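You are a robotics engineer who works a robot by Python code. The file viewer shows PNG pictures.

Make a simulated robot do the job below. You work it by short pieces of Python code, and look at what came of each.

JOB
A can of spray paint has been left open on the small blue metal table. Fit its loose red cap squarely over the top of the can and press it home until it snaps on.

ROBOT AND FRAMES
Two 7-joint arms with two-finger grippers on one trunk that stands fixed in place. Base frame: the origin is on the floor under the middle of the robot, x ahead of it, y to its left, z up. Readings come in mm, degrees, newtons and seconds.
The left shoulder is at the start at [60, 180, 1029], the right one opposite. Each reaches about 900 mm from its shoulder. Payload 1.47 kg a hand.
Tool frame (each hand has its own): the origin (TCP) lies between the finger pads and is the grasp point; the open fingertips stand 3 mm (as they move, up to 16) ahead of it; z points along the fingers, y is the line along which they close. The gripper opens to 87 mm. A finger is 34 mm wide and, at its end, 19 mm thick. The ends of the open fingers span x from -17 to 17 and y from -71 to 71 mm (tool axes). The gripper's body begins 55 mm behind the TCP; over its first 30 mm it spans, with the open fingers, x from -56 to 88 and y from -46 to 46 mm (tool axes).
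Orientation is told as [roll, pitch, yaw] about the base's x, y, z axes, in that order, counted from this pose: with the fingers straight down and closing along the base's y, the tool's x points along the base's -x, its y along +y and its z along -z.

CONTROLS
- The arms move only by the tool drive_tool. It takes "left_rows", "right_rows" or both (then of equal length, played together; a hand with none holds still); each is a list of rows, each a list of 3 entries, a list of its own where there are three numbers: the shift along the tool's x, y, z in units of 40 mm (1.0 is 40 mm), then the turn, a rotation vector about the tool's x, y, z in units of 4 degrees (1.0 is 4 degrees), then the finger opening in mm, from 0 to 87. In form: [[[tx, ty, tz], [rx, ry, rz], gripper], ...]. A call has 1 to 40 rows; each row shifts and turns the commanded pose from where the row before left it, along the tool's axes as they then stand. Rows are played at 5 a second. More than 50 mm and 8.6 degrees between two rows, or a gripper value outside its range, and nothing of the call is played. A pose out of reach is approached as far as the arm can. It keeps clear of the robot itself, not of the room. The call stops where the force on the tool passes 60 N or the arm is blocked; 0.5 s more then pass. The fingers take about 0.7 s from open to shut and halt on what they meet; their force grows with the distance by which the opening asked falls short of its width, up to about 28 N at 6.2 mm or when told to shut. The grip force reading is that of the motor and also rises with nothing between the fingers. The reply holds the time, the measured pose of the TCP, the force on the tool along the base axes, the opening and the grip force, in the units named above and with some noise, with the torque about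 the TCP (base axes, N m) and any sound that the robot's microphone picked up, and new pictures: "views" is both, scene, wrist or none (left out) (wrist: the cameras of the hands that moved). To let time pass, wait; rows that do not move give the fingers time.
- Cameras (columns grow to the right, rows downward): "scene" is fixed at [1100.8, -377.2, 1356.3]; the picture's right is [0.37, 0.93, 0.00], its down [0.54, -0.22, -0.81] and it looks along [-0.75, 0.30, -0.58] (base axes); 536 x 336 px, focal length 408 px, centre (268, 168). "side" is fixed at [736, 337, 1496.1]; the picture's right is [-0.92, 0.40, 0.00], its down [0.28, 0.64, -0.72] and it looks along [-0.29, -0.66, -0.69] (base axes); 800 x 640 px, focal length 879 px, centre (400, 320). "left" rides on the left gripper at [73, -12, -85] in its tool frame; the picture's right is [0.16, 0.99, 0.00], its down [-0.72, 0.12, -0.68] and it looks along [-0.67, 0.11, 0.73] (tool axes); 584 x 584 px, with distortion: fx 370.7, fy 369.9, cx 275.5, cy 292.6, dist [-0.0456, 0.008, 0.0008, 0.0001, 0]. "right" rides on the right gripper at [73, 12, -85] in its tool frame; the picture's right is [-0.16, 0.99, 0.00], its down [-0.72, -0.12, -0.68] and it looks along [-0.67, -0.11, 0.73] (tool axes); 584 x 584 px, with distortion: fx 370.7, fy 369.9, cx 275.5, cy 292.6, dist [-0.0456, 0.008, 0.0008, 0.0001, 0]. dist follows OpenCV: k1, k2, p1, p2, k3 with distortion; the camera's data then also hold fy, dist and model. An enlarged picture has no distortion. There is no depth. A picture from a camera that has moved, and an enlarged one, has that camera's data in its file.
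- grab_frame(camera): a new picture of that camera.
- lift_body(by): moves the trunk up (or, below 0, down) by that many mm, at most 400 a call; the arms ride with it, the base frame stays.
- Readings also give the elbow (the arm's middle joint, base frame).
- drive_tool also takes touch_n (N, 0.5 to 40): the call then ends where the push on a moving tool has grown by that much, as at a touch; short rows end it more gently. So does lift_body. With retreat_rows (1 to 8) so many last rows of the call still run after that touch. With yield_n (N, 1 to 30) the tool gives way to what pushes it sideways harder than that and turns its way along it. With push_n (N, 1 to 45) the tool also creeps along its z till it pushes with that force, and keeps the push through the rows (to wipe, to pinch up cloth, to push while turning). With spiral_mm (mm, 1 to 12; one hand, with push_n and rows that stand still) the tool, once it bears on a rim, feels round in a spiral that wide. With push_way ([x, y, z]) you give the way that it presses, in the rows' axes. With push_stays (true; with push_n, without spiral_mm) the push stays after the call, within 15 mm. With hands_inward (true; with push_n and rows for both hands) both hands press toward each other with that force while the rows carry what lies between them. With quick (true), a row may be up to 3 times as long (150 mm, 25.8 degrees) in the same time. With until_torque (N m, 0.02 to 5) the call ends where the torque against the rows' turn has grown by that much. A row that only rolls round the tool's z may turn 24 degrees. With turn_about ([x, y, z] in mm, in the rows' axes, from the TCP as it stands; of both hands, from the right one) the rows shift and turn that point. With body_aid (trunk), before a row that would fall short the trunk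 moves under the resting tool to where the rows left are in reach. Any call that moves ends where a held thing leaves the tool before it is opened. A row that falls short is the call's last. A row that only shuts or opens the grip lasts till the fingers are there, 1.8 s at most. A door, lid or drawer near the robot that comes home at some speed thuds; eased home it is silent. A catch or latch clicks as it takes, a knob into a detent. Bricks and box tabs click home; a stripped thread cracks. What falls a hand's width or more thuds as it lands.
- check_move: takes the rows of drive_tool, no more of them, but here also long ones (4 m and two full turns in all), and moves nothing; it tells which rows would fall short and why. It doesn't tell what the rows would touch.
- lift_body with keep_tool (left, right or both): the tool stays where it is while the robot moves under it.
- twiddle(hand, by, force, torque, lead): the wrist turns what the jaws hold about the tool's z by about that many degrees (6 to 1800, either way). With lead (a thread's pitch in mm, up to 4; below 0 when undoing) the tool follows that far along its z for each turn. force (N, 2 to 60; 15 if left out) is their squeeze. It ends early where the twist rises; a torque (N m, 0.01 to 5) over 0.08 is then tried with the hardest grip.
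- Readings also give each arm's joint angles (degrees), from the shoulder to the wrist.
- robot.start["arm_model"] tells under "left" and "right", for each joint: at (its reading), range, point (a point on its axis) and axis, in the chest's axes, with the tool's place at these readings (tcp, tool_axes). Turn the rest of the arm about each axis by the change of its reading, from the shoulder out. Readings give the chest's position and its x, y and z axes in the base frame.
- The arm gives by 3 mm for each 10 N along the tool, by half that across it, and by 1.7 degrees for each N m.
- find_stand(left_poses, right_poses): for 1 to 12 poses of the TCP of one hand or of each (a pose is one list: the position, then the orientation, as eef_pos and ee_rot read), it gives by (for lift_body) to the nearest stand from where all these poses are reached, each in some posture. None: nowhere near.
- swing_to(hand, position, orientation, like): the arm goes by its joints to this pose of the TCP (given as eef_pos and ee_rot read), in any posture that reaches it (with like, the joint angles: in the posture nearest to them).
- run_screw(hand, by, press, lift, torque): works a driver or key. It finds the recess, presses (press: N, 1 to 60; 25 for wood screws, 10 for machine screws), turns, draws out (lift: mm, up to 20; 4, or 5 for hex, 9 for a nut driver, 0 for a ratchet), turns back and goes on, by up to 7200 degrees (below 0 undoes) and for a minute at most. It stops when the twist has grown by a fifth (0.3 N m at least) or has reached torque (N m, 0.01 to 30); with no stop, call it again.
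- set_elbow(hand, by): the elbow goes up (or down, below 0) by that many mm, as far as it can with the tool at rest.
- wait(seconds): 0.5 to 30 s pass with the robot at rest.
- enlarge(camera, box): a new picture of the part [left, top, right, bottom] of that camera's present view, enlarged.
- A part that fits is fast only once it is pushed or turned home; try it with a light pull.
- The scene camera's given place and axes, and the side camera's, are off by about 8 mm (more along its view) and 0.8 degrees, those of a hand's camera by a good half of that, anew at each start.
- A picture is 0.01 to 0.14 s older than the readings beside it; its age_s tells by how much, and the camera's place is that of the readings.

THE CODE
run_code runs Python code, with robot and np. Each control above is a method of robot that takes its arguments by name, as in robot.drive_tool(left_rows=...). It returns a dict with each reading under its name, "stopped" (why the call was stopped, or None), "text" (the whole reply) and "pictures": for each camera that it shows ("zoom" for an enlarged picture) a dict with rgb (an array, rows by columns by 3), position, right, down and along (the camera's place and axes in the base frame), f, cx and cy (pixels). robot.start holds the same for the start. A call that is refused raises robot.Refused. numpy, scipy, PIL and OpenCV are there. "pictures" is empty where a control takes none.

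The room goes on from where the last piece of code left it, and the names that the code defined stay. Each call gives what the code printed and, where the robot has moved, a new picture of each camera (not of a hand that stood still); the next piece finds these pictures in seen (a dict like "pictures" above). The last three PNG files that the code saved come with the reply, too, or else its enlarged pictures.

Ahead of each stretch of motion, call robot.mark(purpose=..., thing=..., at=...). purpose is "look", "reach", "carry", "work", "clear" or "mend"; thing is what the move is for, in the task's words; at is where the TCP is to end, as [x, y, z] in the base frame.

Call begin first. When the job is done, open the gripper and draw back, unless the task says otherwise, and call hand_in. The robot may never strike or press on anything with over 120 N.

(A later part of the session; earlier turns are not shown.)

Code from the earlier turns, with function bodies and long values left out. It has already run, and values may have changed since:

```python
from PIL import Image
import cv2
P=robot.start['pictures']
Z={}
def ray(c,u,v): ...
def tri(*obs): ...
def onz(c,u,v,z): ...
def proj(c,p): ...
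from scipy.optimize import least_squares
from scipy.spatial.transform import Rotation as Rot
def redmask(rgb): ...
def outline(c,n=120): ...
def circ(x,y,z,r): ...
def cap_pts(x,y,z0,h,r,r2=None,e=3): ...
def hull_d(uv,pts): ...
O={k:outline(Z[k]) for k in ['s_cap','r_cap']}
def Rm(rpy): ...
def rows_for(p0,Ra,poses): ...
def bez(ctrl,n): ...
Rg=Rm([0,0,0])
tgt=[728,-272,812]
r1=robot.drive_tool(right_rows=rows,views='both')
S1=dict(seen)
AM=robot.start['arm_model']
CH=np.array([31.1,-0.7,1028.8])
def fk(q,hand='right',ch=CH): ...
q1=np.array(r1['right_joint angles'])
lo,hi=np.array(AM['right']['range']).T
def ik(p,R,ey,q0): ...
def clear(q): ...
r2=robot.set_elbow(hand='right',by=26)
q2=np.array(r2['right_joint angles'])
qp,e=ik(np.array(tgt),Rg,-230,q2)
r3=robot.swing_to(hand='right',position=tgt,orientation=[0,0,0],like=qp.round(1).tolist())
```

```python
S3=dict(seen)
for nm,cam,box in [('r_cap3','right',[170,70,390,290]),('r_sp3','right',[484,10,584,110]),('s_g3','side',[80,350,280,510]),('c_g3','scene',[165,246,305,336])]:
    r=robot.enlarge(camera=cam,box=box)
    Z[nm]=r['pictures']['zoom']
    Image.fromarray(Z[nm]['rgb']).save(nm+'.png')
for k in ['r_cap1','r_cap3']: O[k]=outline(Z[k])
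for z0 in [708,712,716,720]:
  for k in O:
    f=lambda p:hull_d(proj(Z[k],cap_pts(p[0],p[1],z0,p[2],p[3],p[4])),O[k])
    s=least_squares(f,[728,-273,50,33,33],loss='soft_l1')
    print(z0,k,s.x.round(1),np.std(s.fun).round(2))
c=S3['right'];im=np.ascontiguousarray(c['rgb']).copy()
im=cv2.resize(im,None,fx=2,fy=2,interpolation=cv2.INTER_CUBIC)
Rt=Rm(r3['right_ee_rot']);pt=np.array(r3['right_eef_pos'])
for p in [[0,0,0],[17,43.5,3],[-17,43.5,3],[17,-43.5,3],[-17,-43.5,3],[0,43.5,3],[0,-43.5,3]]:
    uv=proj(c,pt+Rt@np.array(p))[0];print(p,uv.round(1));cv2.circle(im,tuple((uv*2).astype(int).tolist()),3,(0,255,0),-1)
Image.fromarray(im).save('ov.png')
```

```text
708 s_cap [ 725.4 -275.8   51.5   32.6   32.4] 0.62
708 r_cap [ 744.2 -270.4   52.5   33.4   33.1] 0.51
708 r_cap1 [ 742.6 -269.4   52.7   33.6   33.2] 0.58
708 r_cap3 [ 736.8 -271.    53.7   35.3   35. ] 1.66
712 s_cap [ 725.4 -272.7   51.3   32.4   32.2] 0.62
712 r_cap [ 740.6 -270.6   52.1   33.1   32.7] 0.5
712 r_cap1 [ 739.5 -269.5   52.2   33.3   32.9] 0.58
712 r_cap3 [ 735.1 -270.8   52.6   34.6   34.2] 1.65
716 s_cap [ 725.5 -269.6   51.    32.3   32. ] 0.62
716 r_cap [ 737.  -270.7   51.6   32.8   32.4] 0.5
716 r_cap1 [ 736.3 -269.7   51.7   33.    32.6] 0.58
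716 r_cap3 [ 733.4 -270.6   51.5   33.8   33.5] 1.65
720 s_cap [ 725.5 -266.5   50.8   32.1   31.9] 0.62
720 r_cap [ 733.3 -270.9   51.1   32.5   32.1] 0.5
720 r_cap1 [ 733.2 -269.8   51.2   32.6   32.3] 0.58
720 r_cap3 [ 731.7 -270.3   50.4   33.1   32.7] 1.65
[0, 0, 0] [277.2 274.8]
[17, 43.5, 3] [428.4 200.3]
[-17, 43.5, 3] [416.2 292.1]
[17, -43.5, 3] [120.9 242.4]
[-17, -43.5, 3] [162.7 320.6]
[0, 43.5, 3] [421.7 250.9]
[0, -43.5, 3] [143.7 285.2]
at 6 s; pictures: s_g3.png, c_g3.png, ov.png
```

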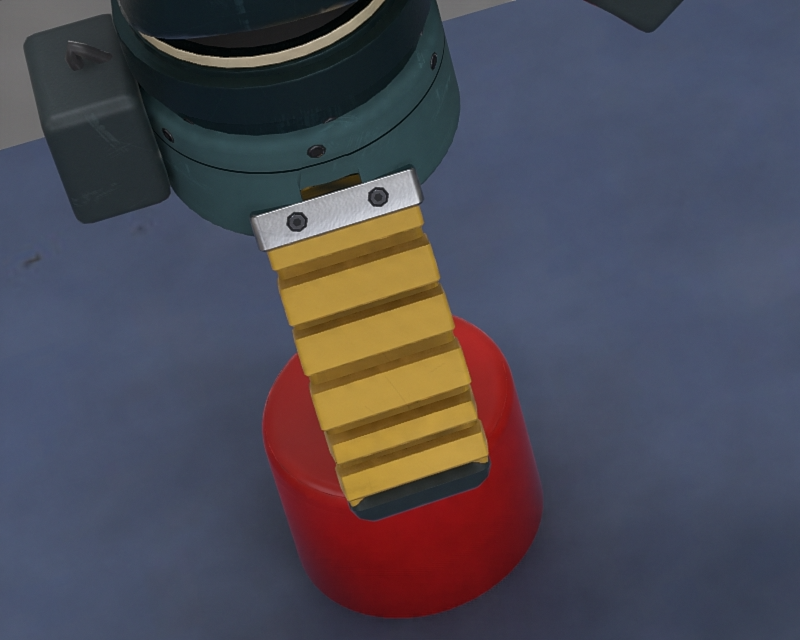

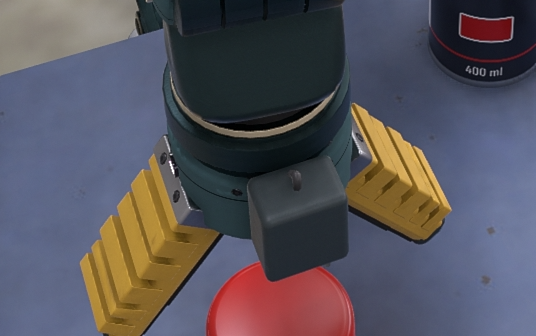

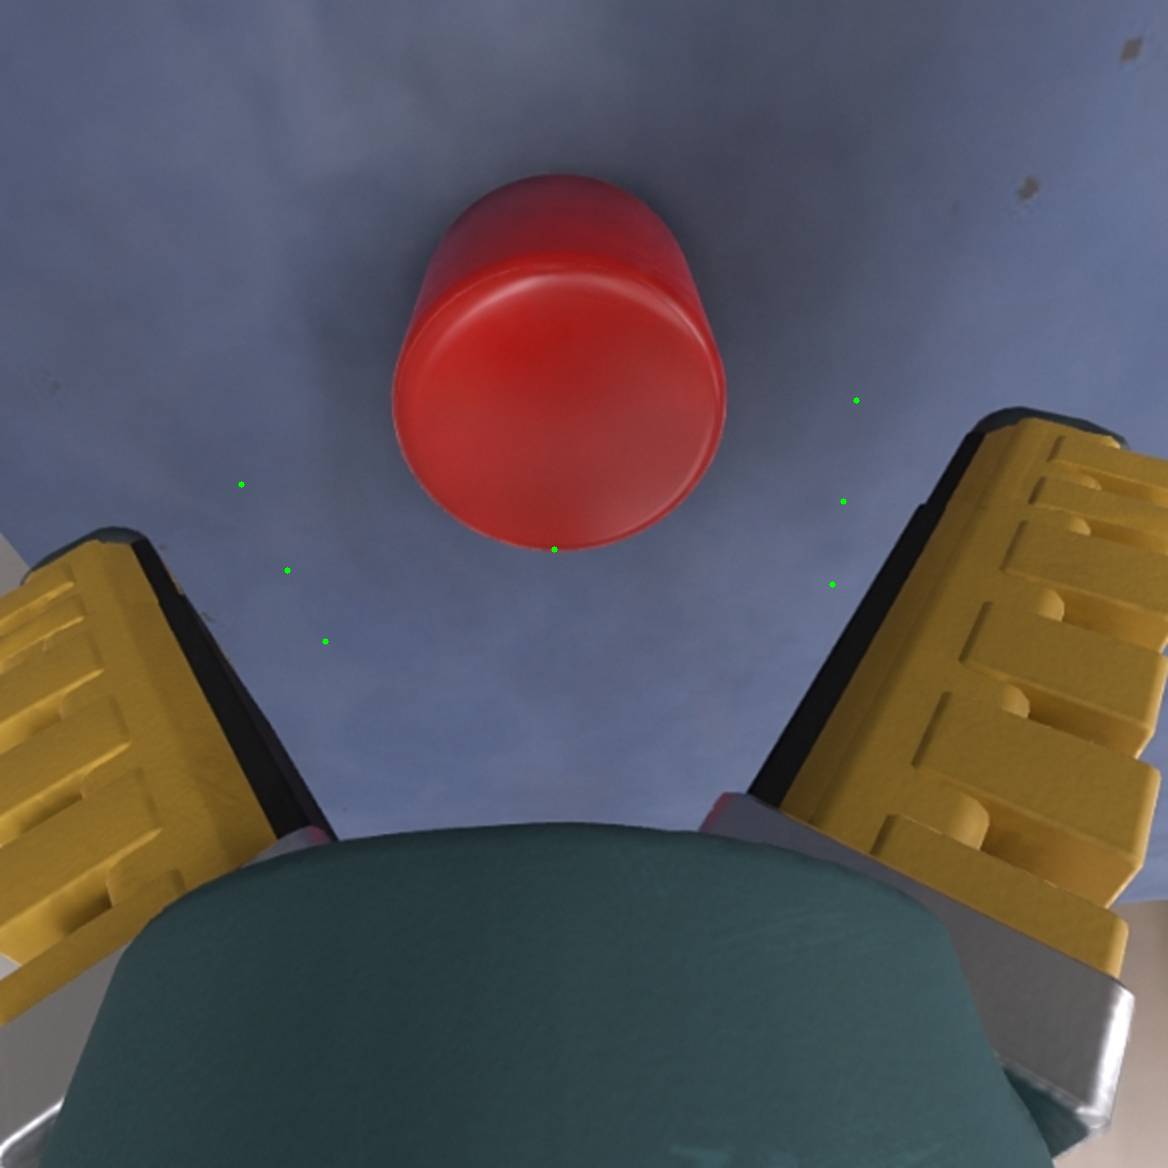

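```python
def tool_on_x(c,u,v,x,Rt,pt):
    o,d=ray(c,u,v);o=Rt.T@(o-pt);d=Rt.T@d
    return (o+d*(x-o[0])/d[0]).round(1)
for x in [17,14]:
  print('x',x)
  for uv in [(781,806),(940,515),(986,432),(1020,407),(1125,440),(278,838),(160,600),(131,545),(115,527),(22,580)]:
    print(uv,tool_on_x(c,uv[0]/2,uv[1]/2,x,Rt,pt))
  for uv in [(748,792),(920,508),(968,434),(313,826),(186,597),(147,540)]:
    print(' pad',uv,tool_on_x(c,uv[0]/2,uv[1]/2,x,Rt,pt))
print('far pad',tool_on_x(c,337/2,840/2,-15,Rt,pt))
# table spots seen from three places of the right hand camera
print(tri((Z['r_can'],411,245),(Z['l_can'],288,513)))
for nm,cam,box in [('r_f1','right',[350,180,584,414]),('r_f2','right',[0,240,200,440]),('c_l','scene',[310,0,430,75])]:
    r=robot.enlarge(camera=cam,box=box)
    Z[nm]=r['pictures']['zoom']
    Image.fromarray(Z[nm]['rgb']).save(nm+'.png')
for uv in [(565.5,24.5),(514.5,94)]:
    p=onz(c,*uv,718);print(p.round(1),{k:proj(cc,p).round(1).tolist() for k,cc in [('r0',P['right']),('r1',S1['right']),('l',P['left']),('side',P['side']),('scene',P['scene'])]})
```

```text
x 17
(781, 806) [ 17.   20.5 -54.9]
(940, 515) [ 17.   44.8 -22.3]
(986, 432) [17.  55.7 -7.9]
(1020, 407) [17.  61.8 -3.4]
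(1125, 440) [ 17.   69.5 -12.9]
(278, 838) [ 17.  -21.6 -54.2]
(160, 600) [ 17.  -46.6 -20.7]
(131, 545) [ 17.  -56.2  -8.2]
(115, 527) [ 17.  -61.   -3.3]
(22, 580) [ 17.  -70.6 -12.9]
 pad (748, 792) [ 17.   18.2 -53.5]
 pad (920, 508) [ 17.   43.2 -20.7]
 pad (968, 434) [17.  53.6 -7.9]
 pad (313, 826) [ 17.  -18.7 -53.3]
 pad (186, 597) [ 17.  -43.1 -20.7]
 pad (147, 540) [ 17.  -54.1  -7.6]
x 14
(781, 806) [ 14.   21.  -53.3]
(940, 515) [ 14.   46.7 -18.8]
(986, 432) [14.  58.2 -3.6]
(1020, 407) [14.  64.7  1.1]
(1125, 440) [14.  72.7 -8.9]
(278, 838) [ 14.  -23.4 -52.4]
(160, 600) [ 14.  -49.8 -17.1]
(131, 545) [ 14.  -59.9  -4. ]
(115, 527) [ 14.  -65.    1.2]
(22, 580) [ 14.  -75.1  -8.9]
 pad (748, 792) [ 14.   18.6 -51.7]
 pad (920, 508) [ 14.   45.  -17.2]
 pad (968, 434) [14.  56.  -3.6]
 pad (313, 826) [ 14.  -20.3 -51.5]
 pad (186, 597) [ 14.  -46.1 -17.1]
 pad (147, 540) [ 14.  -57.7  -3.3]
far pad [-15.  -32.  -36.7]
(array([583.6, -89. , 845.1]), [array([-35.8,   4.2, -18.9]), array([35.8, -4.2, 18.9])])
[ 692.5 -147.4  718. ] {'r0': [[415.6, 251.1]], 'r1': [[420.0, 219.2]], 'l': [[116.6, 162.1]], 'side': [[246.5, 560.4]], 'scene': [[300.9, 304.0]]}
[ 717.1 -161.5  718. ] {'r0': [[403.9, 266.1]], 'r1': [[407.0, 237.0]], 'l': [[108.3, 177.8]], 'side': [[218.6, 557.5]], 'scene': [[299.8, 317.4]]}
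at 6 s; pictures: r_f1.png, r_f2.png, c_l.png
```

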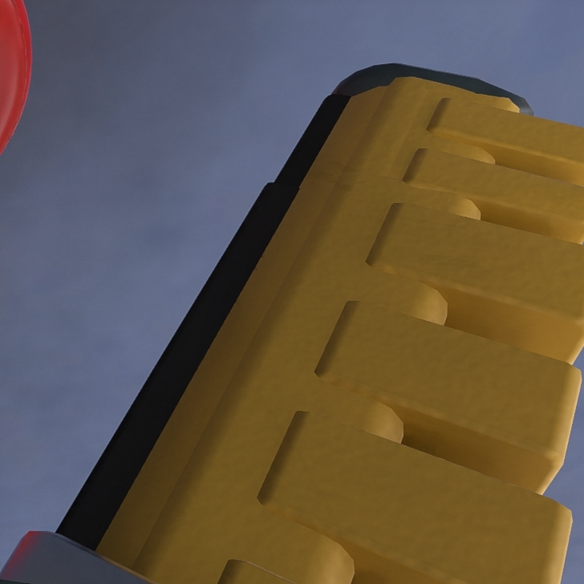

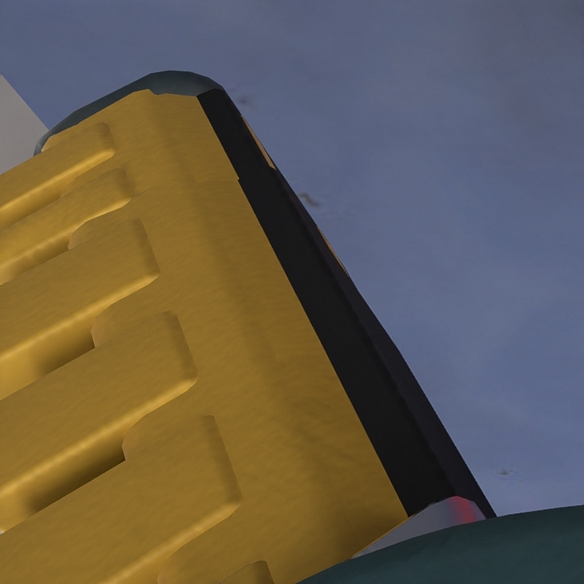

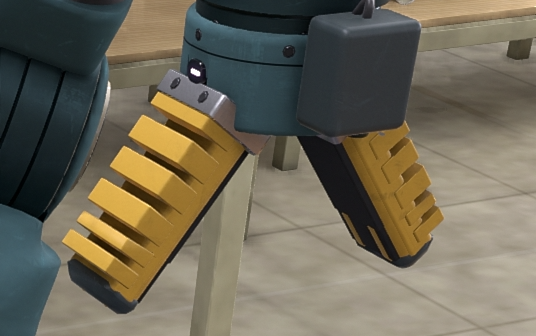

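```python
Z['side_t']=robot.enlarge(camera='side',box=[0,400,400,640])['pictures']['zoom']
Z['side_t2']=robot.enlarge(camera='side',box=[200,280,400,440])['pictures']['zoom']
Z['scene_t']=robot.enlarge(camera='scene',box=[255,240,408,336])['pictures']['zoom']
Z['scene_t2']=robot.enlarge(camera='scene',box=[100,250,237,336])['pictures']['zoom']
Z['left_t']=robot.enlarge(camera='left',box=[40,20,240,220])['pictures']['zoom']
def blobs(c,thr=5):
    a=c['rgb'].astype(np.float32)
    g=(a[...,2]-0.6*a[...,0])
    dist=np.linalg.norm(np.array(c['position'])-[650,-180,718]);s=max(0.8,1.3*c['f']/dist)
    d=cv2.GaussianBlur(g,(0,0),s*4)-cv2.GaussianBlur(g,(0,0),s)
    b=cv2.medianBlur(c['rgb'],int(s*4)*2+1).astype(np.float32)
    blue=((b[...,2]-b[...,0])>0.2*b[...,2])&(b[...,2]>b[...,1]*1.12)&(b[...,2]>65)
    blue=cv2.erode(blue.astype(np.uint8),np.ones((int(s*6)+1,)*2,np.uint8))>0
    mx=(d==cv2.dilate(d,np.ones((int(s*6)+1,)*2,np.uint8)))&(d>thr)&blue
    out=[]
    for v,u in zip(*np.nonzero(mx)):
        w=int(s*2.5)+1
        if v<w or u<w or v>=d.shape[0]-w or u>=d.shape[1]-w: continue
        W=np.clip(d[v-w:v+w+1,u-w:u+w+1]-d[v,u]*0.4,0,None);yy,xx=np.mgrid[-w:w+1,-w:w+1]
        out.append((u+0.5+(W*xx).sum()/W.sum(),v+0.5+(W*yy).sum()/W.sum(),d[v,u]))
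    return out
V={'r0':P['right'],'r1':S1['right'],'r3':S3['right'],'l0':P['left']}
for k in ['r_can','r_can1','r_cap','r_cap1','l_can','left_t','side_t','side_t2','s_can','scene_t','scene_t2']: V[k]=Z[k]
B={}
for k,cc in V.items():
    B[k]=blobs(cc,4.5)
    print(k,[(onz(cc,u,v,718)[:2].round().astype(int).tolist(),int(s)) for u,v,s in B[k] if onz(cc,u,v,718)[0]>515 and onz(cc,u,v,718)[0]<900])
im=Z['r_cap3']['rgb'].copy()
for p in O['r_cap3']: cv2.circle(im,tuple(p.astype(int).tolist()),1,(0,255,0),-1)
Image.fromarray(im).save('ov.png')
```

```text
r0 [([531, -362], 4), ([613, -11], 13), ([622, 6], 9), ([601, -160], 6), ([633, -154], 5), ([696, -149], 11), ([721, -163], 13), ([818, -404], 5)]
r1 [([529, -361], 4), ([601, -159], 6), ([560, -429], 19), ([632, -152], 5), ([696, -148], 13), ([720, -162], 13), ([818, -403], 5)]
r3 [([693, -147], 27), ([717, -161], 25)]
l0 [([608, -13], 15), ([621, -62], 7), ([579, 210], 4), ([616, 5], 8), ([631, 219], 7), ([690, -148], 10), ([650, 155], 7), ([660, 138], 13), ([714, -161], 11), ([686, 175], 5), ([723, -44], 4), ([724, 84], 10), ([758, 21], 5), ([745, 105], 5), ([763, 193], 5), ([858, -134], 4)]
r_can [([622, 6], 13)]
r_can1 []
r_cap []
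r_cap1 []
l_can [([621, -62], 14), ([690, -148], 25), ([714, -162], 26)]
left_t [([610, -11], 26), ([623, -61], 13), ([618, 7], 14), ([692, -146], 23), ([716, -160], 23), ([724, -42], 8)]
side_t [([552, -425], 19), ([806, -400], 8), ([624, -153], 5), ([711, -162], 20), ([687, -148], 20), ([853, -172], 6), ([619, -61], 11), ([848, -143], 12), ([856, -136], 16)]
side_t2 [([552, -425], 20)]
s_can [([624, -152], 6)]
scene_t [([615, -27], 22), ([623, -9], 12), ([628, -76], 11), ([603, -172], 6), ([728, -59], 7), ([696, -161], 23), ([764, 6], 11), ([719, -175], 25)]
scene_t2 [([535, -369], 5), ([599, -341], 4), ([564, -435], 28)]
at 6 s; pictures: ov.png
```

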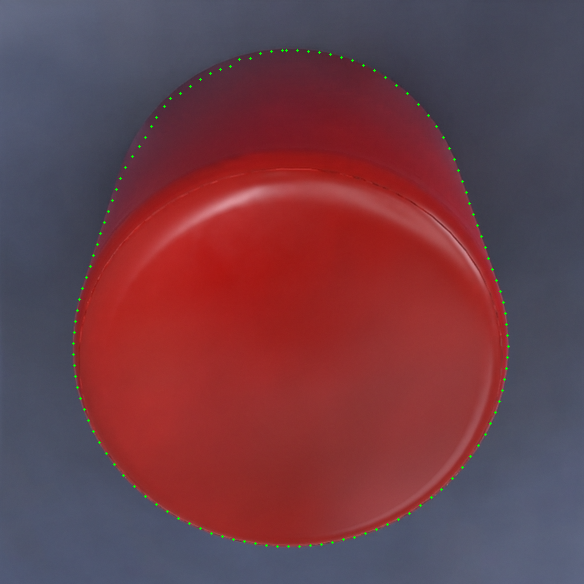

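```python
for nm,cam,box in [('s_l','side',[490,310,640,430]),('c_top','scene',[251,180,341,236]),('s_top','side',[305,425,438,531])]:
    r=robot.enlarge(camera=cam,box=box)
    Z[nm]=r['pictures']['zoom']
    im=Z[nm]['rgb']
    if nm=='c_top': im=cv2.resize(im,None,fx=2,fy=2,interpolation=cv2.INTER_CUBIC)
    Image.fromarray(im).save(nm+'.png')
```

```text
at 6 s; pictures: s_l.png, c_top.png, s_top.png
```

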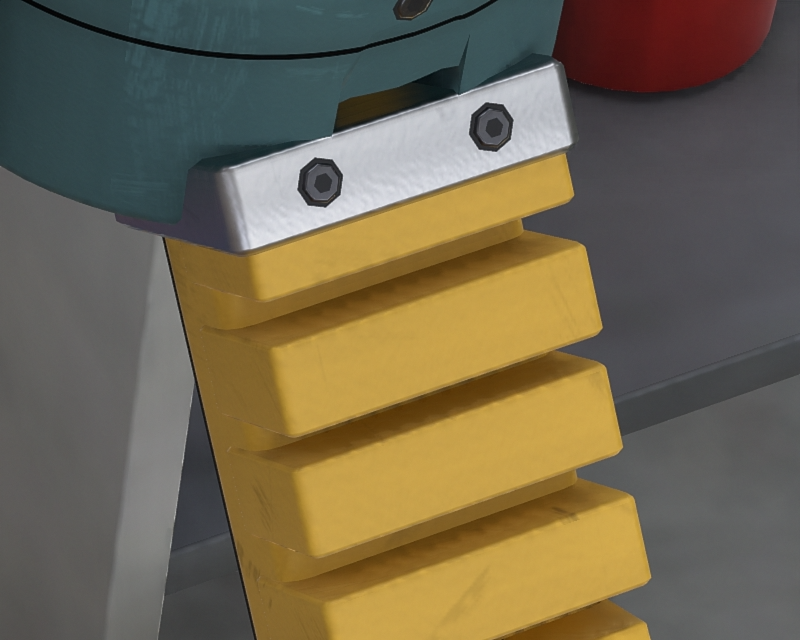

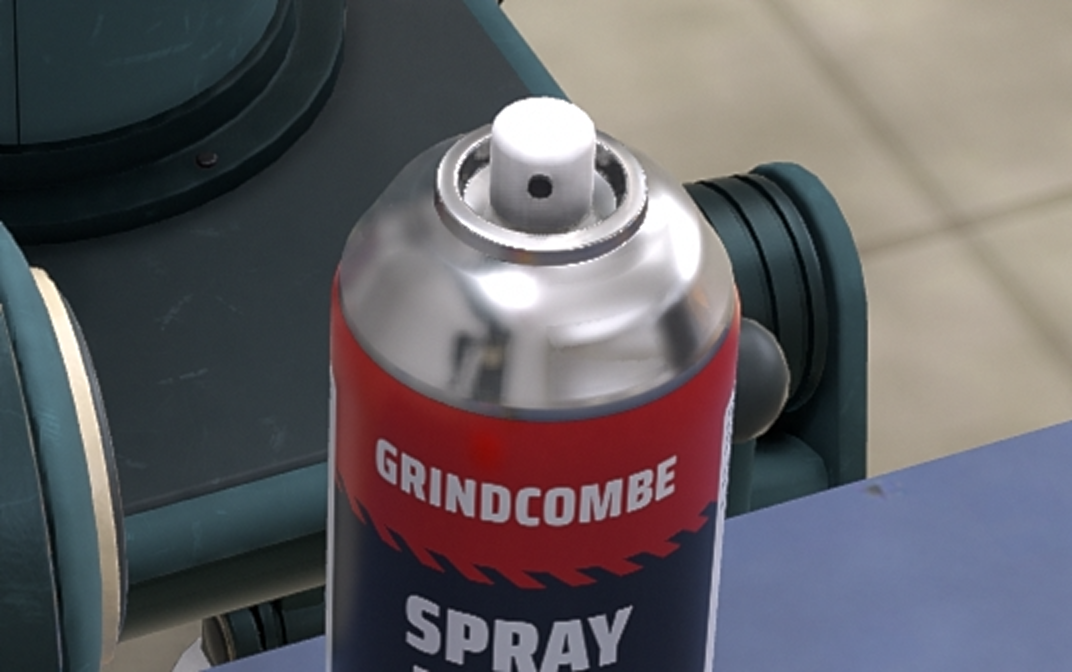

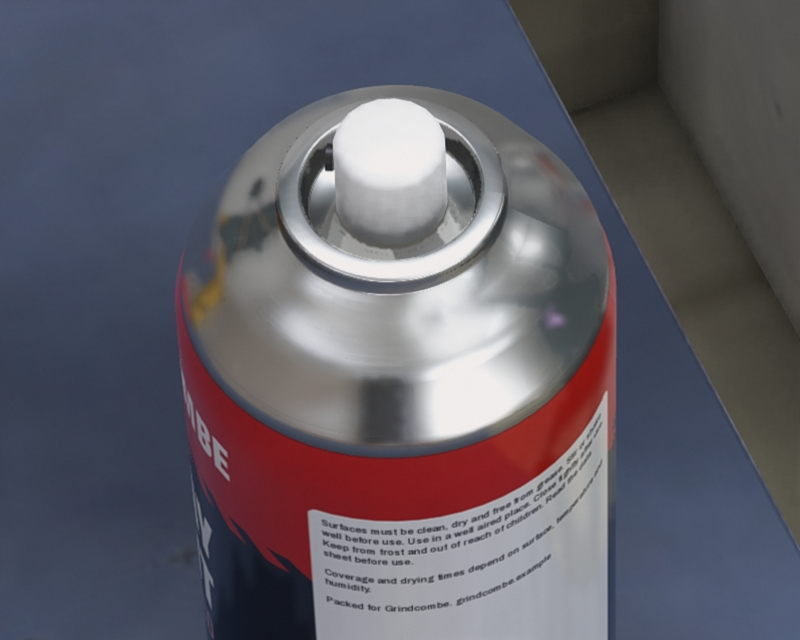

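```python
spots=[(531,-362),(611,-11),(619,6),(601,-160),(629,-153),(693,-147),(717,-161),(812,-403),(557,-428),(622,-62),(724,-44),(758,20),(857,-135)]
camof={'r0':'right','r1':'right','r3':'right','r_can':'right','l0':'left','l_can':'left','left_t':'left','side_t':'side','side_t2':'side','s_can':'side','scene_t':'scene','scene_t2':'scene'}
V.update({k:Z[k] for k in Z})
camof.update({'s_cap':'side','r_cap':'right','r_cap1':'right','r_cap3':'right','s_top':'side','c_top':'scene','c_can':'scene','s_l':'side','s_g3':'side','b':'side','r_can1':'right'})
poseof={'r0':0,'r_can':0,'r_cap':0,'r1':1,'r_cap1':1,'r_can1':1,'r3':2,'r_cap3':2,'l0':3,'l_can':3,'left_t':4}
obs=[]
for k in ['r0','r1','r3','r_can','l0','l_can','left_t','side_t','side_t2','s_can','scene_t','scene_t2']:
    for u,v,s in B[k]:
        p=onz(V[k],u,v,718)[:2]+(np.array([-4,11]) if camof[k]=='scene' else 0)
        d=np.linalg.norm(np.array(spots)-p,axis=1)
        if d.min()<9: obs.append((k,int(d.argmin()),u,v))
print(len(obs))
ring={'s_top':[(186,335),(260,424),(400,457),(520,424),(590,350)],'c_top':[(172.5,162.5),(210,197.5),(270,210.5),(330,199),(362.5,170)],'l_can':[(150,203),(200,195),(260,213),(320,260),(355,320),(367,380)]}
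bott={'s_can':[(380,600),(300,571),(460,570)],'l_can':[(375,81),(440,104),(485,165),(495,220)],'r_can':[(61,225),(95,149),(195,98),(245,108)],'c_can':[(262,316),(225,303),(300,302)]}
noz={'s_top':(389,142),'c_top':(272,61),'l_can':(187,385)}
scr=[('s_l',r3,'left',(322,182),(493,127),4),('s_g3',r3,'right',(297,221),(378,196),2),('b',r1,'right',(118,213),(150,206),1)]
names=['scene','side','left','right']
def adj(c,e,dp=None):
    c=dict(c);c['position']=np.array(c['position'])+e[:3];R=Rot.from_rotvec(np.radians(e[3:6])).as_matrix()
    if dp is not None:
        c['position']=c['position']+dp[:3];R=Rot.from_rotvec(np.radians(dp[3:6])).as_matrix()@R
    for a in ['right','down','along']: c[a]=R@np.array(c[a])
    return c
def unpack(x):
    return dict(E={n:x[6*i:6*i+6] for i,n in enumerate(names)},D=x[24:54].reshape(5,6),zt=x[54],cap=x[55:60],can=x[60:66],sc=x[66:69],sp=x[69:].reshape(-1,2))
def camx(U,k): return adj(V[k],U['E'][camof[k]],U['D'][poseof[k]] if k in poseof else None)
def mmpx(c,p): return np.dot(np.array(p)-c['position'],c['along'])/c['f']
def res(x,verbose=False):
    U=unpack(x);R={}
    R['prior']=np.concatenate([U['E'][n]/(np.r_[[6]*3,[.55]*3] if n in('scene','side') else np.r_[[2.5]*3,[.3]*3]) for n in names])
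    R['pose']=np.concatenate([U['D'][i]/(np.r_[[.6]*3,[.08]*3]*(3 if i==1 else 1)) for i in range(5)])
    C={k:camx(U,k) for k in camof}
    R['spots']=np.concatenate([(proj(C[k],np.r_[U['sp'][i],U['zt']])[0]-[u,v])*mmpx(C[k],np.r_[U['sp'][i],U['zt']])/0.5 for k,i,u,v in obs])
    cx,cy,h,r,r2=U['cap']
    R['cap']=np.concatenate([hull_d(proj(C[k],cap_pts(cx,cy,U['zt'],h,r,r2)),O[k][::5])*mmpx(C[k],[cx,cy,750])/0.4 for k in O])
    ax,ay,zs,rs,rb,zn=U['can']
    R['ring']=np.concatenate([hull_d(proj(C[k],circ(ax,ay,zs,rs)),np.array(ring[k]))*mmpx(C[k],[ax,ay,zs])/0.5 for k in ring])
    R['bott']=np.concatenate([hull_d(proj(C[k],circ(ax,ay,U['zt'],rb)),np.array(bott[k]))*mmpx(C[k],[ax,ay,718])/0.8 for k in bott])
    R['noz']=np.concatenate([(proj(C[k],[ax,ay,zn])[0]-noz[k])*mmpx(C[k],[ax,ay,zn])/0.5 for k in noz])
    L=[]
    for k,rr,hd,a,b,ip in scr:
        Rr=Rm(rr[hd+'_ee_rot']);pp=np.array(rr[hd+'_eef_pos'])+U['D'][ip][:3]
        for sg,uv in[(-1,a),(1,b)]:
            p=pp+Rr@(U['sc']*[sg,1,1]);L.append((proj(C[k],p)[0]-uv)*mmpx(C[k],p)/0.4)
    R['scr']=np.concatenate(L)
    if verbose: print({k:np.sqrt(np.mean(v**2)).round(2) for k,v in R.items()})
    return np.concatenate(list(R.values()))
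x0=np.r_[np.zeros(54),718,[730,-270,51,32.5,32.2],[576,-105,850,29,29,888],[9,42,-73],np.array(spots,float).ravel()]
s=least_squares(res,x0,loss='soft_l1',max_nfev=30)
U=unpack(s.x);res(s.x,True)
sd=unpack(np.sqrt(np.diag(np.linalg.inv(s.jac.T@s.jac))))
for k in ['zt','cap','can','sc']: print(k,np.round(U[k],1),np.round(sd[k],1))
for n in names: print(n,U['E'][n].round(2))
print(U['D'].round(2))
```

```text
54
{'prior': np.float64(0.72), 'pose': np.float64(0.4), 'spots': np.float64(0.22), 'cap': np.float64(0.44), 'ring': np.float64(0.57), 'bott': np.float64(0.98), 'noz': np.float64(0.7), 'scr': np.float64(0.33)}
zt 718.6 2.8
cap [ 730.2 -270.8   50.7   32.3   32. ] [0.7 2.  0.3 0.1 0.1]
can [ 578.  -102.1  863.5   31.    32.6  896.5] [0.7 1.9 2.6 0.3 0.3 2.6]
sc [  9.2  38.4 -74.7] [0.2 2.3 2.8]
scene [ 2.52 10.26  7.13 -0.05  0.14  0.26]
side [-6.16 -2.16  1.48  0.01 -0.37  0.57]
left [-1.36 -0.06  0.74 -0.31 -0.11 -0.17]
right [ 0.38 -0.53 -3.59 -0.13  0.12  0.23]
[[-0.15  0.05  0.19  0.02 -0.01  0.01]
 [-0.05 -0.31 -1.06 -0.05 -0.07 -0.01]
 [-0.09 -0.06  0.01 -0.02  0.03  0.  ]
 [ 0.3   0.36  0.05  0.03 -0.08  0.03]
 [-0.01 -0.33 -0.24 -0.05  0.06 -0.05]]
at 6 s; pictures: none, as the robot has not moved
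```

```python
U0=U
g=np.array([730.2,-270.4,761.5])
p0=np.array(r3['right_eef_pos'])
pts=bez([p0,[g[0],g[1],790],g],5)
rows=rows_for(p0,Rm(r3['right_ee_rot']),[(p,Rg,w) for p,w in zip(pts,[87,84,80,76,72])])
robot.mark(purpose='reach',thing='red cap',at=g.tolist())
r4=robot.drive_tool(right_rows=rows)
print(r4['right_eef_pos'],r4['right_ee_rot'],r4['right_wrist_force'],r4['right_width'],r4['right_elbow'],r4['stopped'])
def show(r):
    print('\n'.join(l for l in r['text'].split('\n') if not l.startswith('left_') and not l.startswith('chest axes')))
if r4['stopped'] is None and np.linalg.norm(np.array(r4['right_eef_pos'])-g)<2.5:
    r5=robot.drive_tool(right_rows=[[[0,0,0],[0,0,0],53]])
    show(r5)
```

```text
[729.6, -271.1, 761.5] [0.3, -0.2, -0.1] [0.4, -0.1, 0.1] 72.8 [417.4, -232.4, 1082.6] None
time_s: 8.4
right_eef_pos: [729.7, -270.9, 761.1]
right_ee_rot: [0.3, -0.2, -0.1]
right_wrist_force: [-0.1, 0.4, 0.8]
right_mean force: [-0.18, 0.24, 0.11]
right_torque: [0.02, 0.04, 0.03]
right_width: 63.5
right_grip_force: 23.7
right_joint angles: [3.2, 73.7, -18.3, 42.9, -2.4, 61.3, -6.8]
right_elbow: [417.4, -232.4, 1082.6]
right joints allow a turn about the tool's z of: [190.0, -180.0]
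trunk travel left (down, up): [-28.0, 202.0]
chest position: [30.6, -0.9, 1029.2]
stops so far: 1
at 8 s; pictures: scene, right, side
```

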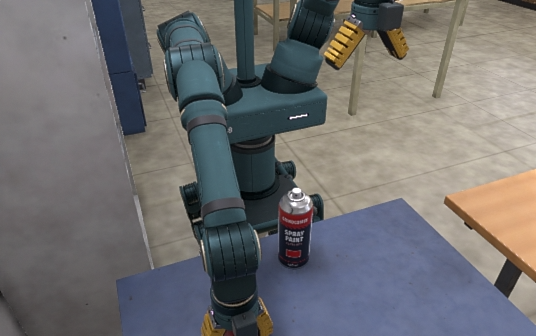

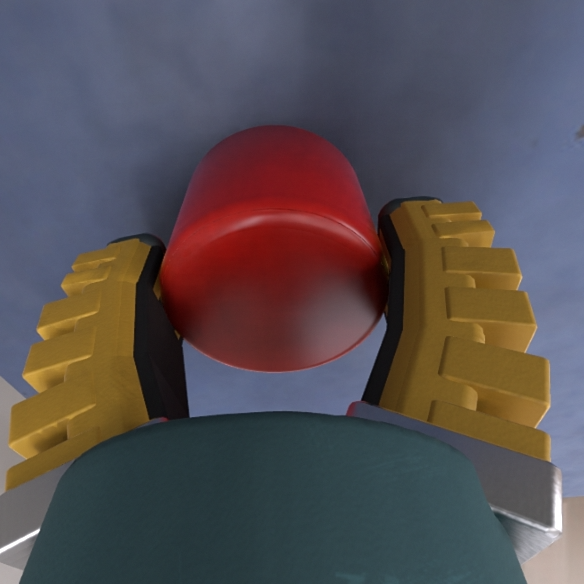

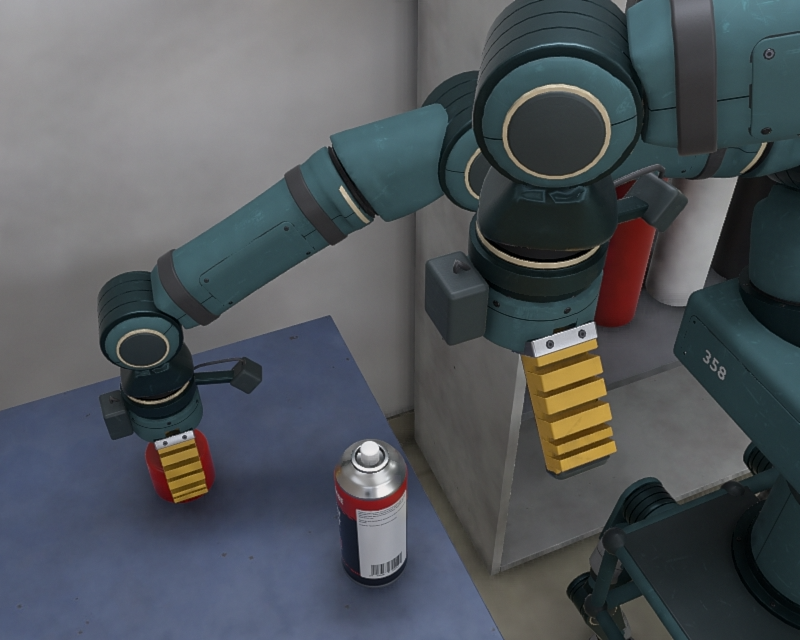

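```python
S5=dict(seen)
Z['r_cap5']=robot.enlarge(camera='right',box=[135,110,415,390])['pictures']['zoom']
hov=np.array([577.8,-101.9,955.])
pts=bez([g,g+[0,0,150],[715,-254,1000],[600,-126,985],hov],16)
rows=rows_for(g,Rg,[(p,Rg,53) for p in pts])
print(max(np.linalg.norm(r[0])*40 for r in rows))
print([(int(np.hypot(*(p[:2]-hov[:2]))),int(p[2]-42.5)) for p in pts])
q=np.array(r5['right_joint angles'])
def step(q,p,R):
    for _ in range(6):
        t,Rr,P_,A=fk(q);J=np.vstack([np.cross(A,t-P_).T,A.T*300])
        q=q+np.degrees(np.linalg.pinv(J)@np.r_[p-t,Rot.from_matrix(R@Rr.T).as_rotvec()*300])
    return q
cl=[]
for p in pts: q=step(q,p,Rg);cl.append(int(clear(q)))
print(cl,q.round(),fk(q)[2][3].round())
ck=robot.check_move(right_rows=rows)['text'];print(ck)
if min(cl)>120 and 'every row' in ck:
    robot.mark(purpose='carry',thing='red cap',at=hov.tolist())
    r6=robot.drive_tool(right_rows=rows)
    show(r6)
```

```text
37.02234047798906
[(227, 722), (227, 733), (226, 751), (225, 774), (222, 803), (215, 835), (201, 868), (178, 897), (147, 918), (113, 928), (80, 932), (52, 930), (28, 925), (12, 920), (2, 914), (0, 912)]
[172, 172, 172, 172, 172, 173, 174, 177, 181, 186, 190, 195, 197, 199, 199, 199] [-28.  38. -22.  93.  -8.  54.  15.] [ 291. -171. 1313.]
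every row is in reach
time_s: 12.0
right_eef_pos: [577.5, -103.5, 955.8]
right_ee_rot: [0.3, -0.2, -0.1]
right_wrist_force: [0.6, 0.2, -0.6]
right_torque: [-0.03, -0.01, -0.03]
right_width: 63.5
right_grip_force: 23.8
right_joint angles: [-28.5, 38.2, -23.3, 93.4, -6.8, 54.0, 13.7]
right_elbow: [286.9, -169.1, 1313.2]
right joints allow a turn about the tool's z of: [200.0, -210.0]
trunk travel left (down, up): [-28.0, 202.0]
chest position: [30.6, -0.9, 1028.9]
stops so far: 1
at 12 s; pictures: scene, right, side, 043_zoom.png
```

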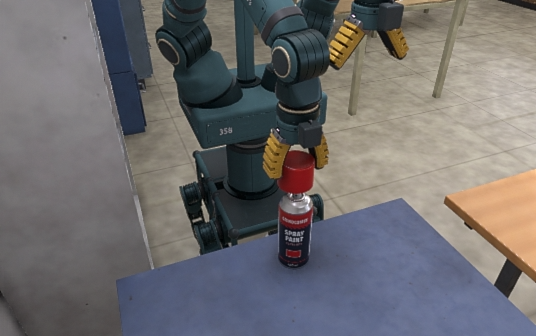

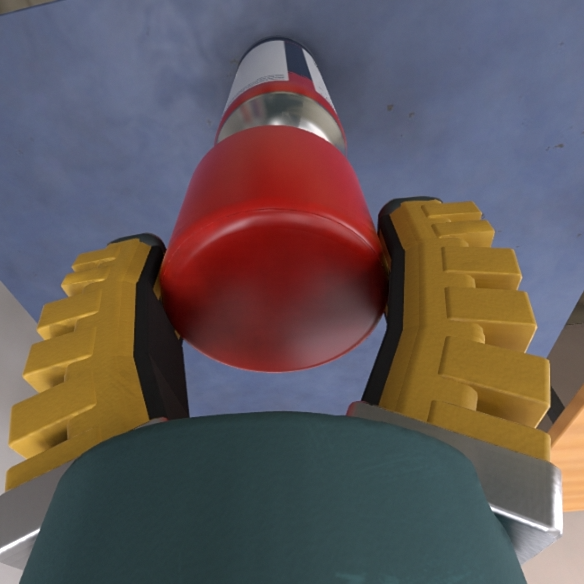

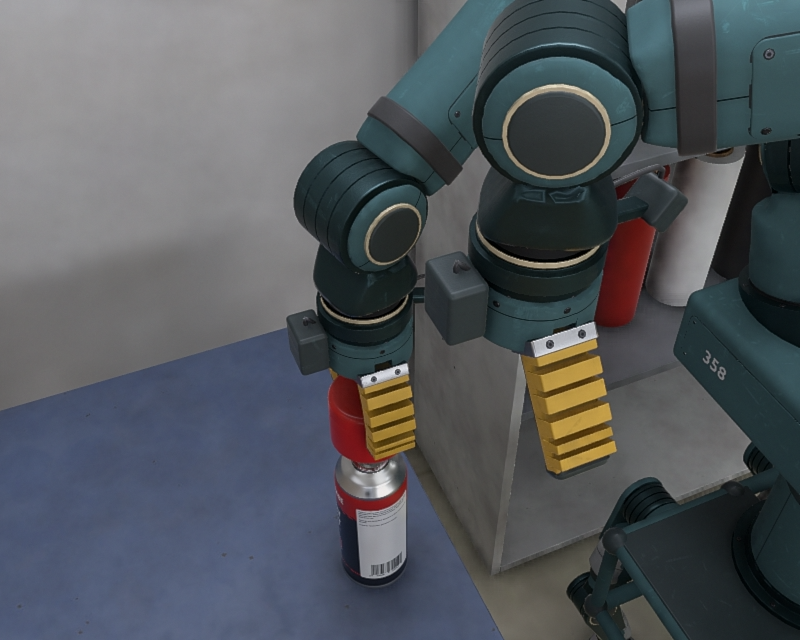

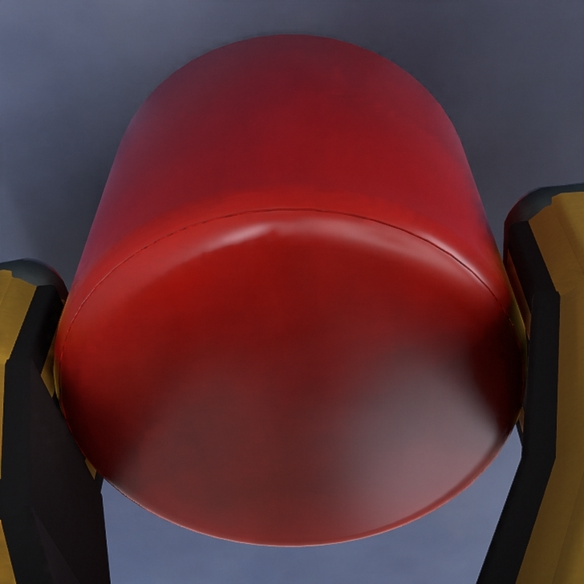

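```python
S6=dict(seen)
for nm,cam,box in [('r6','right',[185,25,375,215]),('c6','scene',[229,145,363,229]),('s6','side',[285,375,455,511])]:
    r=robot.enlarge(camera=cam,box=box)
    Z[nm]=r['pictures']['zoom']
    im=Z[nm]['rgb']
    if nm!='s6': im=cv2.resize(im,None,fx=2,fy=2,interpolation=cv2.INTER_CUBIC)
    Image.fromarray(im).save(nm+'.png')
```

```text
at 12 s; pictures: r6.png, c6.png, s6.png
```

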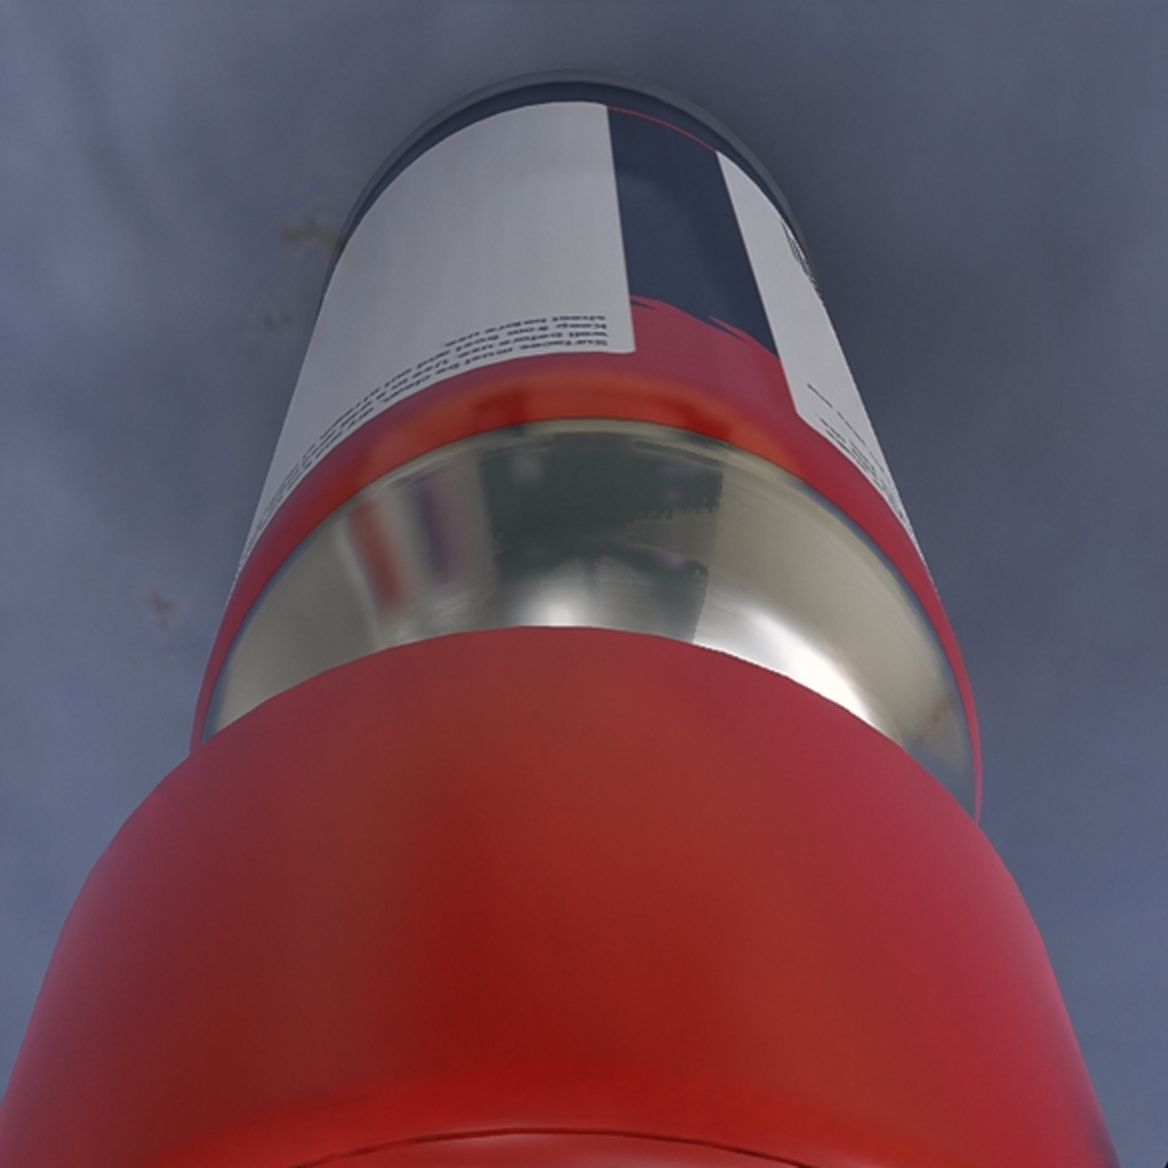

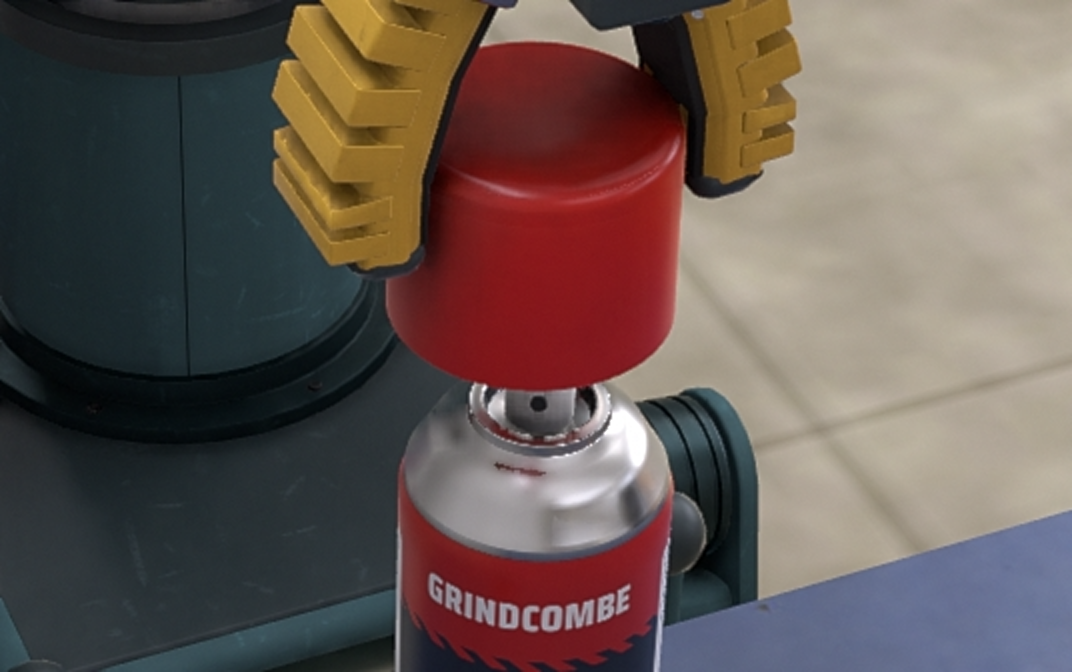

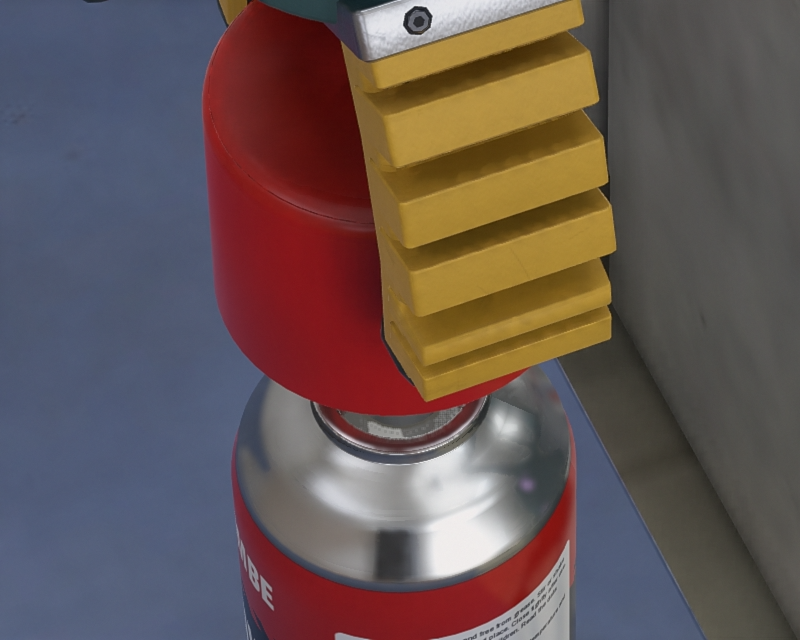

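```python
from scipy.ndimage import map_coordinates, gaussian_filter
def snap(c,pts,centre,w=5):
    a=c['rgb'].astype(float);g=gaussian_filter(a[...,0]-a[...,1],0.8);out=[]
    for p in np.array(pts,float):
        n=p-np.array(centre,float);n/=np.linalg.norm(n);t=np.arange(-w,w+.01,0.1)
        q=p+t[:,None]*n;v=map_coordinates(g,[q[:,1]-.5,q[:,0]-.5],order=3)
        out.append(q[np.abs(np.gradient(v)).argmax()])
    return np.array(out)
capO={'r6':snap(Z['r6'],np.array([(20,1040),(65,920),(110,840),(170,775),(280,695),(400,645),(550,625),(700,645),(820,692),(920,765),(1000,855),(1045,945),(1090,1080)])/2,(280,520)),
 'c6':snap(Z['c6'],np.array([(387,300),(400,340),(440,370),(500,388),(560,389),(620,375),(660,347),(676,300),(680,230),(500,45),(550,41),(610,55)])/2,(268,110),3),
 's6':snap(Z['s6'],[(225,35),(205,85),(205,150),(211,230),(219,310),(245,360),(300,398),(380,415),(460,406),(510,382)],(380,200))}
ring['r6']=snap(Z['r6'],np.array([(207,715),(235,630),(300,540),(400,463),(500,427),(600,418),(700,435),(800,480),(880,548),(940,635),(972,750)])/2,(293,380))
bott['r6']=np.array([(360,195),(430,115),(560,68),(700,115),(780,195)])/2
for k,cn in [('s_top',(395,270)),('c_top',(270,140)),('l_can',(235,330))]: ring[k]=snap(Z[k],ring[k],cn,4)
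V.update({k:Z[k] for k in ['r6','c6','s6']});V['r6f']=S6['right']
camof.update({'r6':'right','c6':'scene','s6':'side','r6f':'right'})
poseof['r6']=poseof['r6f']=1
# use the pose slot of the stopped picture for the present one
for k in ['r1','r_cap1','r_can1']: poseof.pop(k,None)
obs=[o for o in obs if o[0] not in('r1','r6f')];O.pop('r_cap1',None);scr=scr[:2]
for u,v,s_ in blobs(V['r6f'],4.5):
    p=onz(V['r6f'],u,v,718)[:2];d=np.linalg.norm(np.array(spots)-p,axis=1)
    if d.min()<8: obs.append(('r6f',int(d.argmin()),u,v));print(p.round())
def res2(x,verbose=False):
    U=unpack(x[:-3]);r=res(x[:-3],verbose);_,_,h,ra,rb=U['cap']
    e=np.concatenate([hull_d(proj(camx(U,k),cap_pts(*x[-3:],h,ra,rb)),capO[k])*mmpx(camx(U,k),x[-3:])/0.3 for k in capO])
    if verbose: print(np.sqrt(np.mean(e**2)))
    return np.r_[r,e,U['D'][1]/np.r_[[.6]*3,[.08]*3]]
s2=least_squares(res2,np.r_[s.x,578,-103,913],loss='soft_l1',max_nfev=25)
U=unpack(s2.x[:-3]);res2(s2.x,True)
print(U['zt'].round(1),U['cap'].round(1),U['can'].round(2),'held',s2.x[-3:].round(2))
off=U['can'][:2]-s2.x[-3:-1];print('offset',off.round(2))
```

```text
[611. -12.]
[619.   6.]
[ 599. -162.]
{'prior': np.float64(0.71), 'pose': np.float64(0.4), 'spots': np.float64(0.19), 'cap': np.float64(0.57), 'ring': np.float64(0.34), 'bott': np.float64(0.87), 'noz': np.float64(0.62), 'scr': np.float64(0.16)}
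0.3215116297781443
718.0 [ 729.9 -270.5   50.4   32.4   32. ] [ 578.01 -101.34  863.28   31.16   32.61  896.02] held [ 576.45 -104.27  913.72]
offset [1.57 2.93]
at 12 s; pictures: none, as the robot has not moved
```

```python
def rel_rows(r,steps,gw):
    R=Rm(r['right_ee_rot'])
    return [[(R.T@np.array(d,float)/40).tolist(),[0,0,0],gw] for d in steps]
steps=[[1.0,1.9,-4],[0.6,1.0,-5]]+[[0,0,-5]]*6+[[0,0,-3]]
robot.mark(purpose='carry',thing='red cap onto the can',at=(np.array(r6['right_eef_pos'])+np.sum(steps,0)).round(1).tolist())
r7=robot.drive_tool(right_rows=rel_rows(r6,steps,53),touch_n=4)
show(r7)
for nm,cam,box in [('r7','right',[175,25,385,235]),('c7','scene',[229,160,363,244]),('s7','side',[285,395,455,531])]:
    r=robot.enlarge(camera=cam,box=box)
    Z[nm]=r['pictures']['zoom']
    im=Z[nm]['rgb']
    if nm!='s7': im=cv2.resize(im,None,fx=2,fy=2,interpolation=cv2.INTER_CUBIC)
    Image.fromarray(im).save(nm+'.png')
```

```text
time_s: 14.2
right_eef_pos: [577.5, -101.3, 912.8]
right_ee_rot: [0.3, -0.2, -0.1]
right_wrist_force: [-0.5, -0.5, -0.1]
right_torque: [-0.02, -0.02, 0.02]
right_width: 63.5
right_grip_force: 23.8
right_joint angles: [-26.9, 42.0, -22.6, 94.9, -6.3, 48.7, 13.7]
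right_elbow: [305.9, -160.6, 1298.0]
right joints allow a turn about the tool's z of: [190.0, -220.0]
trunk travel left (down, up): [-28.0, 202.0]
chest position: [30.7, -0.9, 1028.9]
stops so far: 1
at 14 s; pictures: scene, right, side, r7.png, c7.png, s7.png
```

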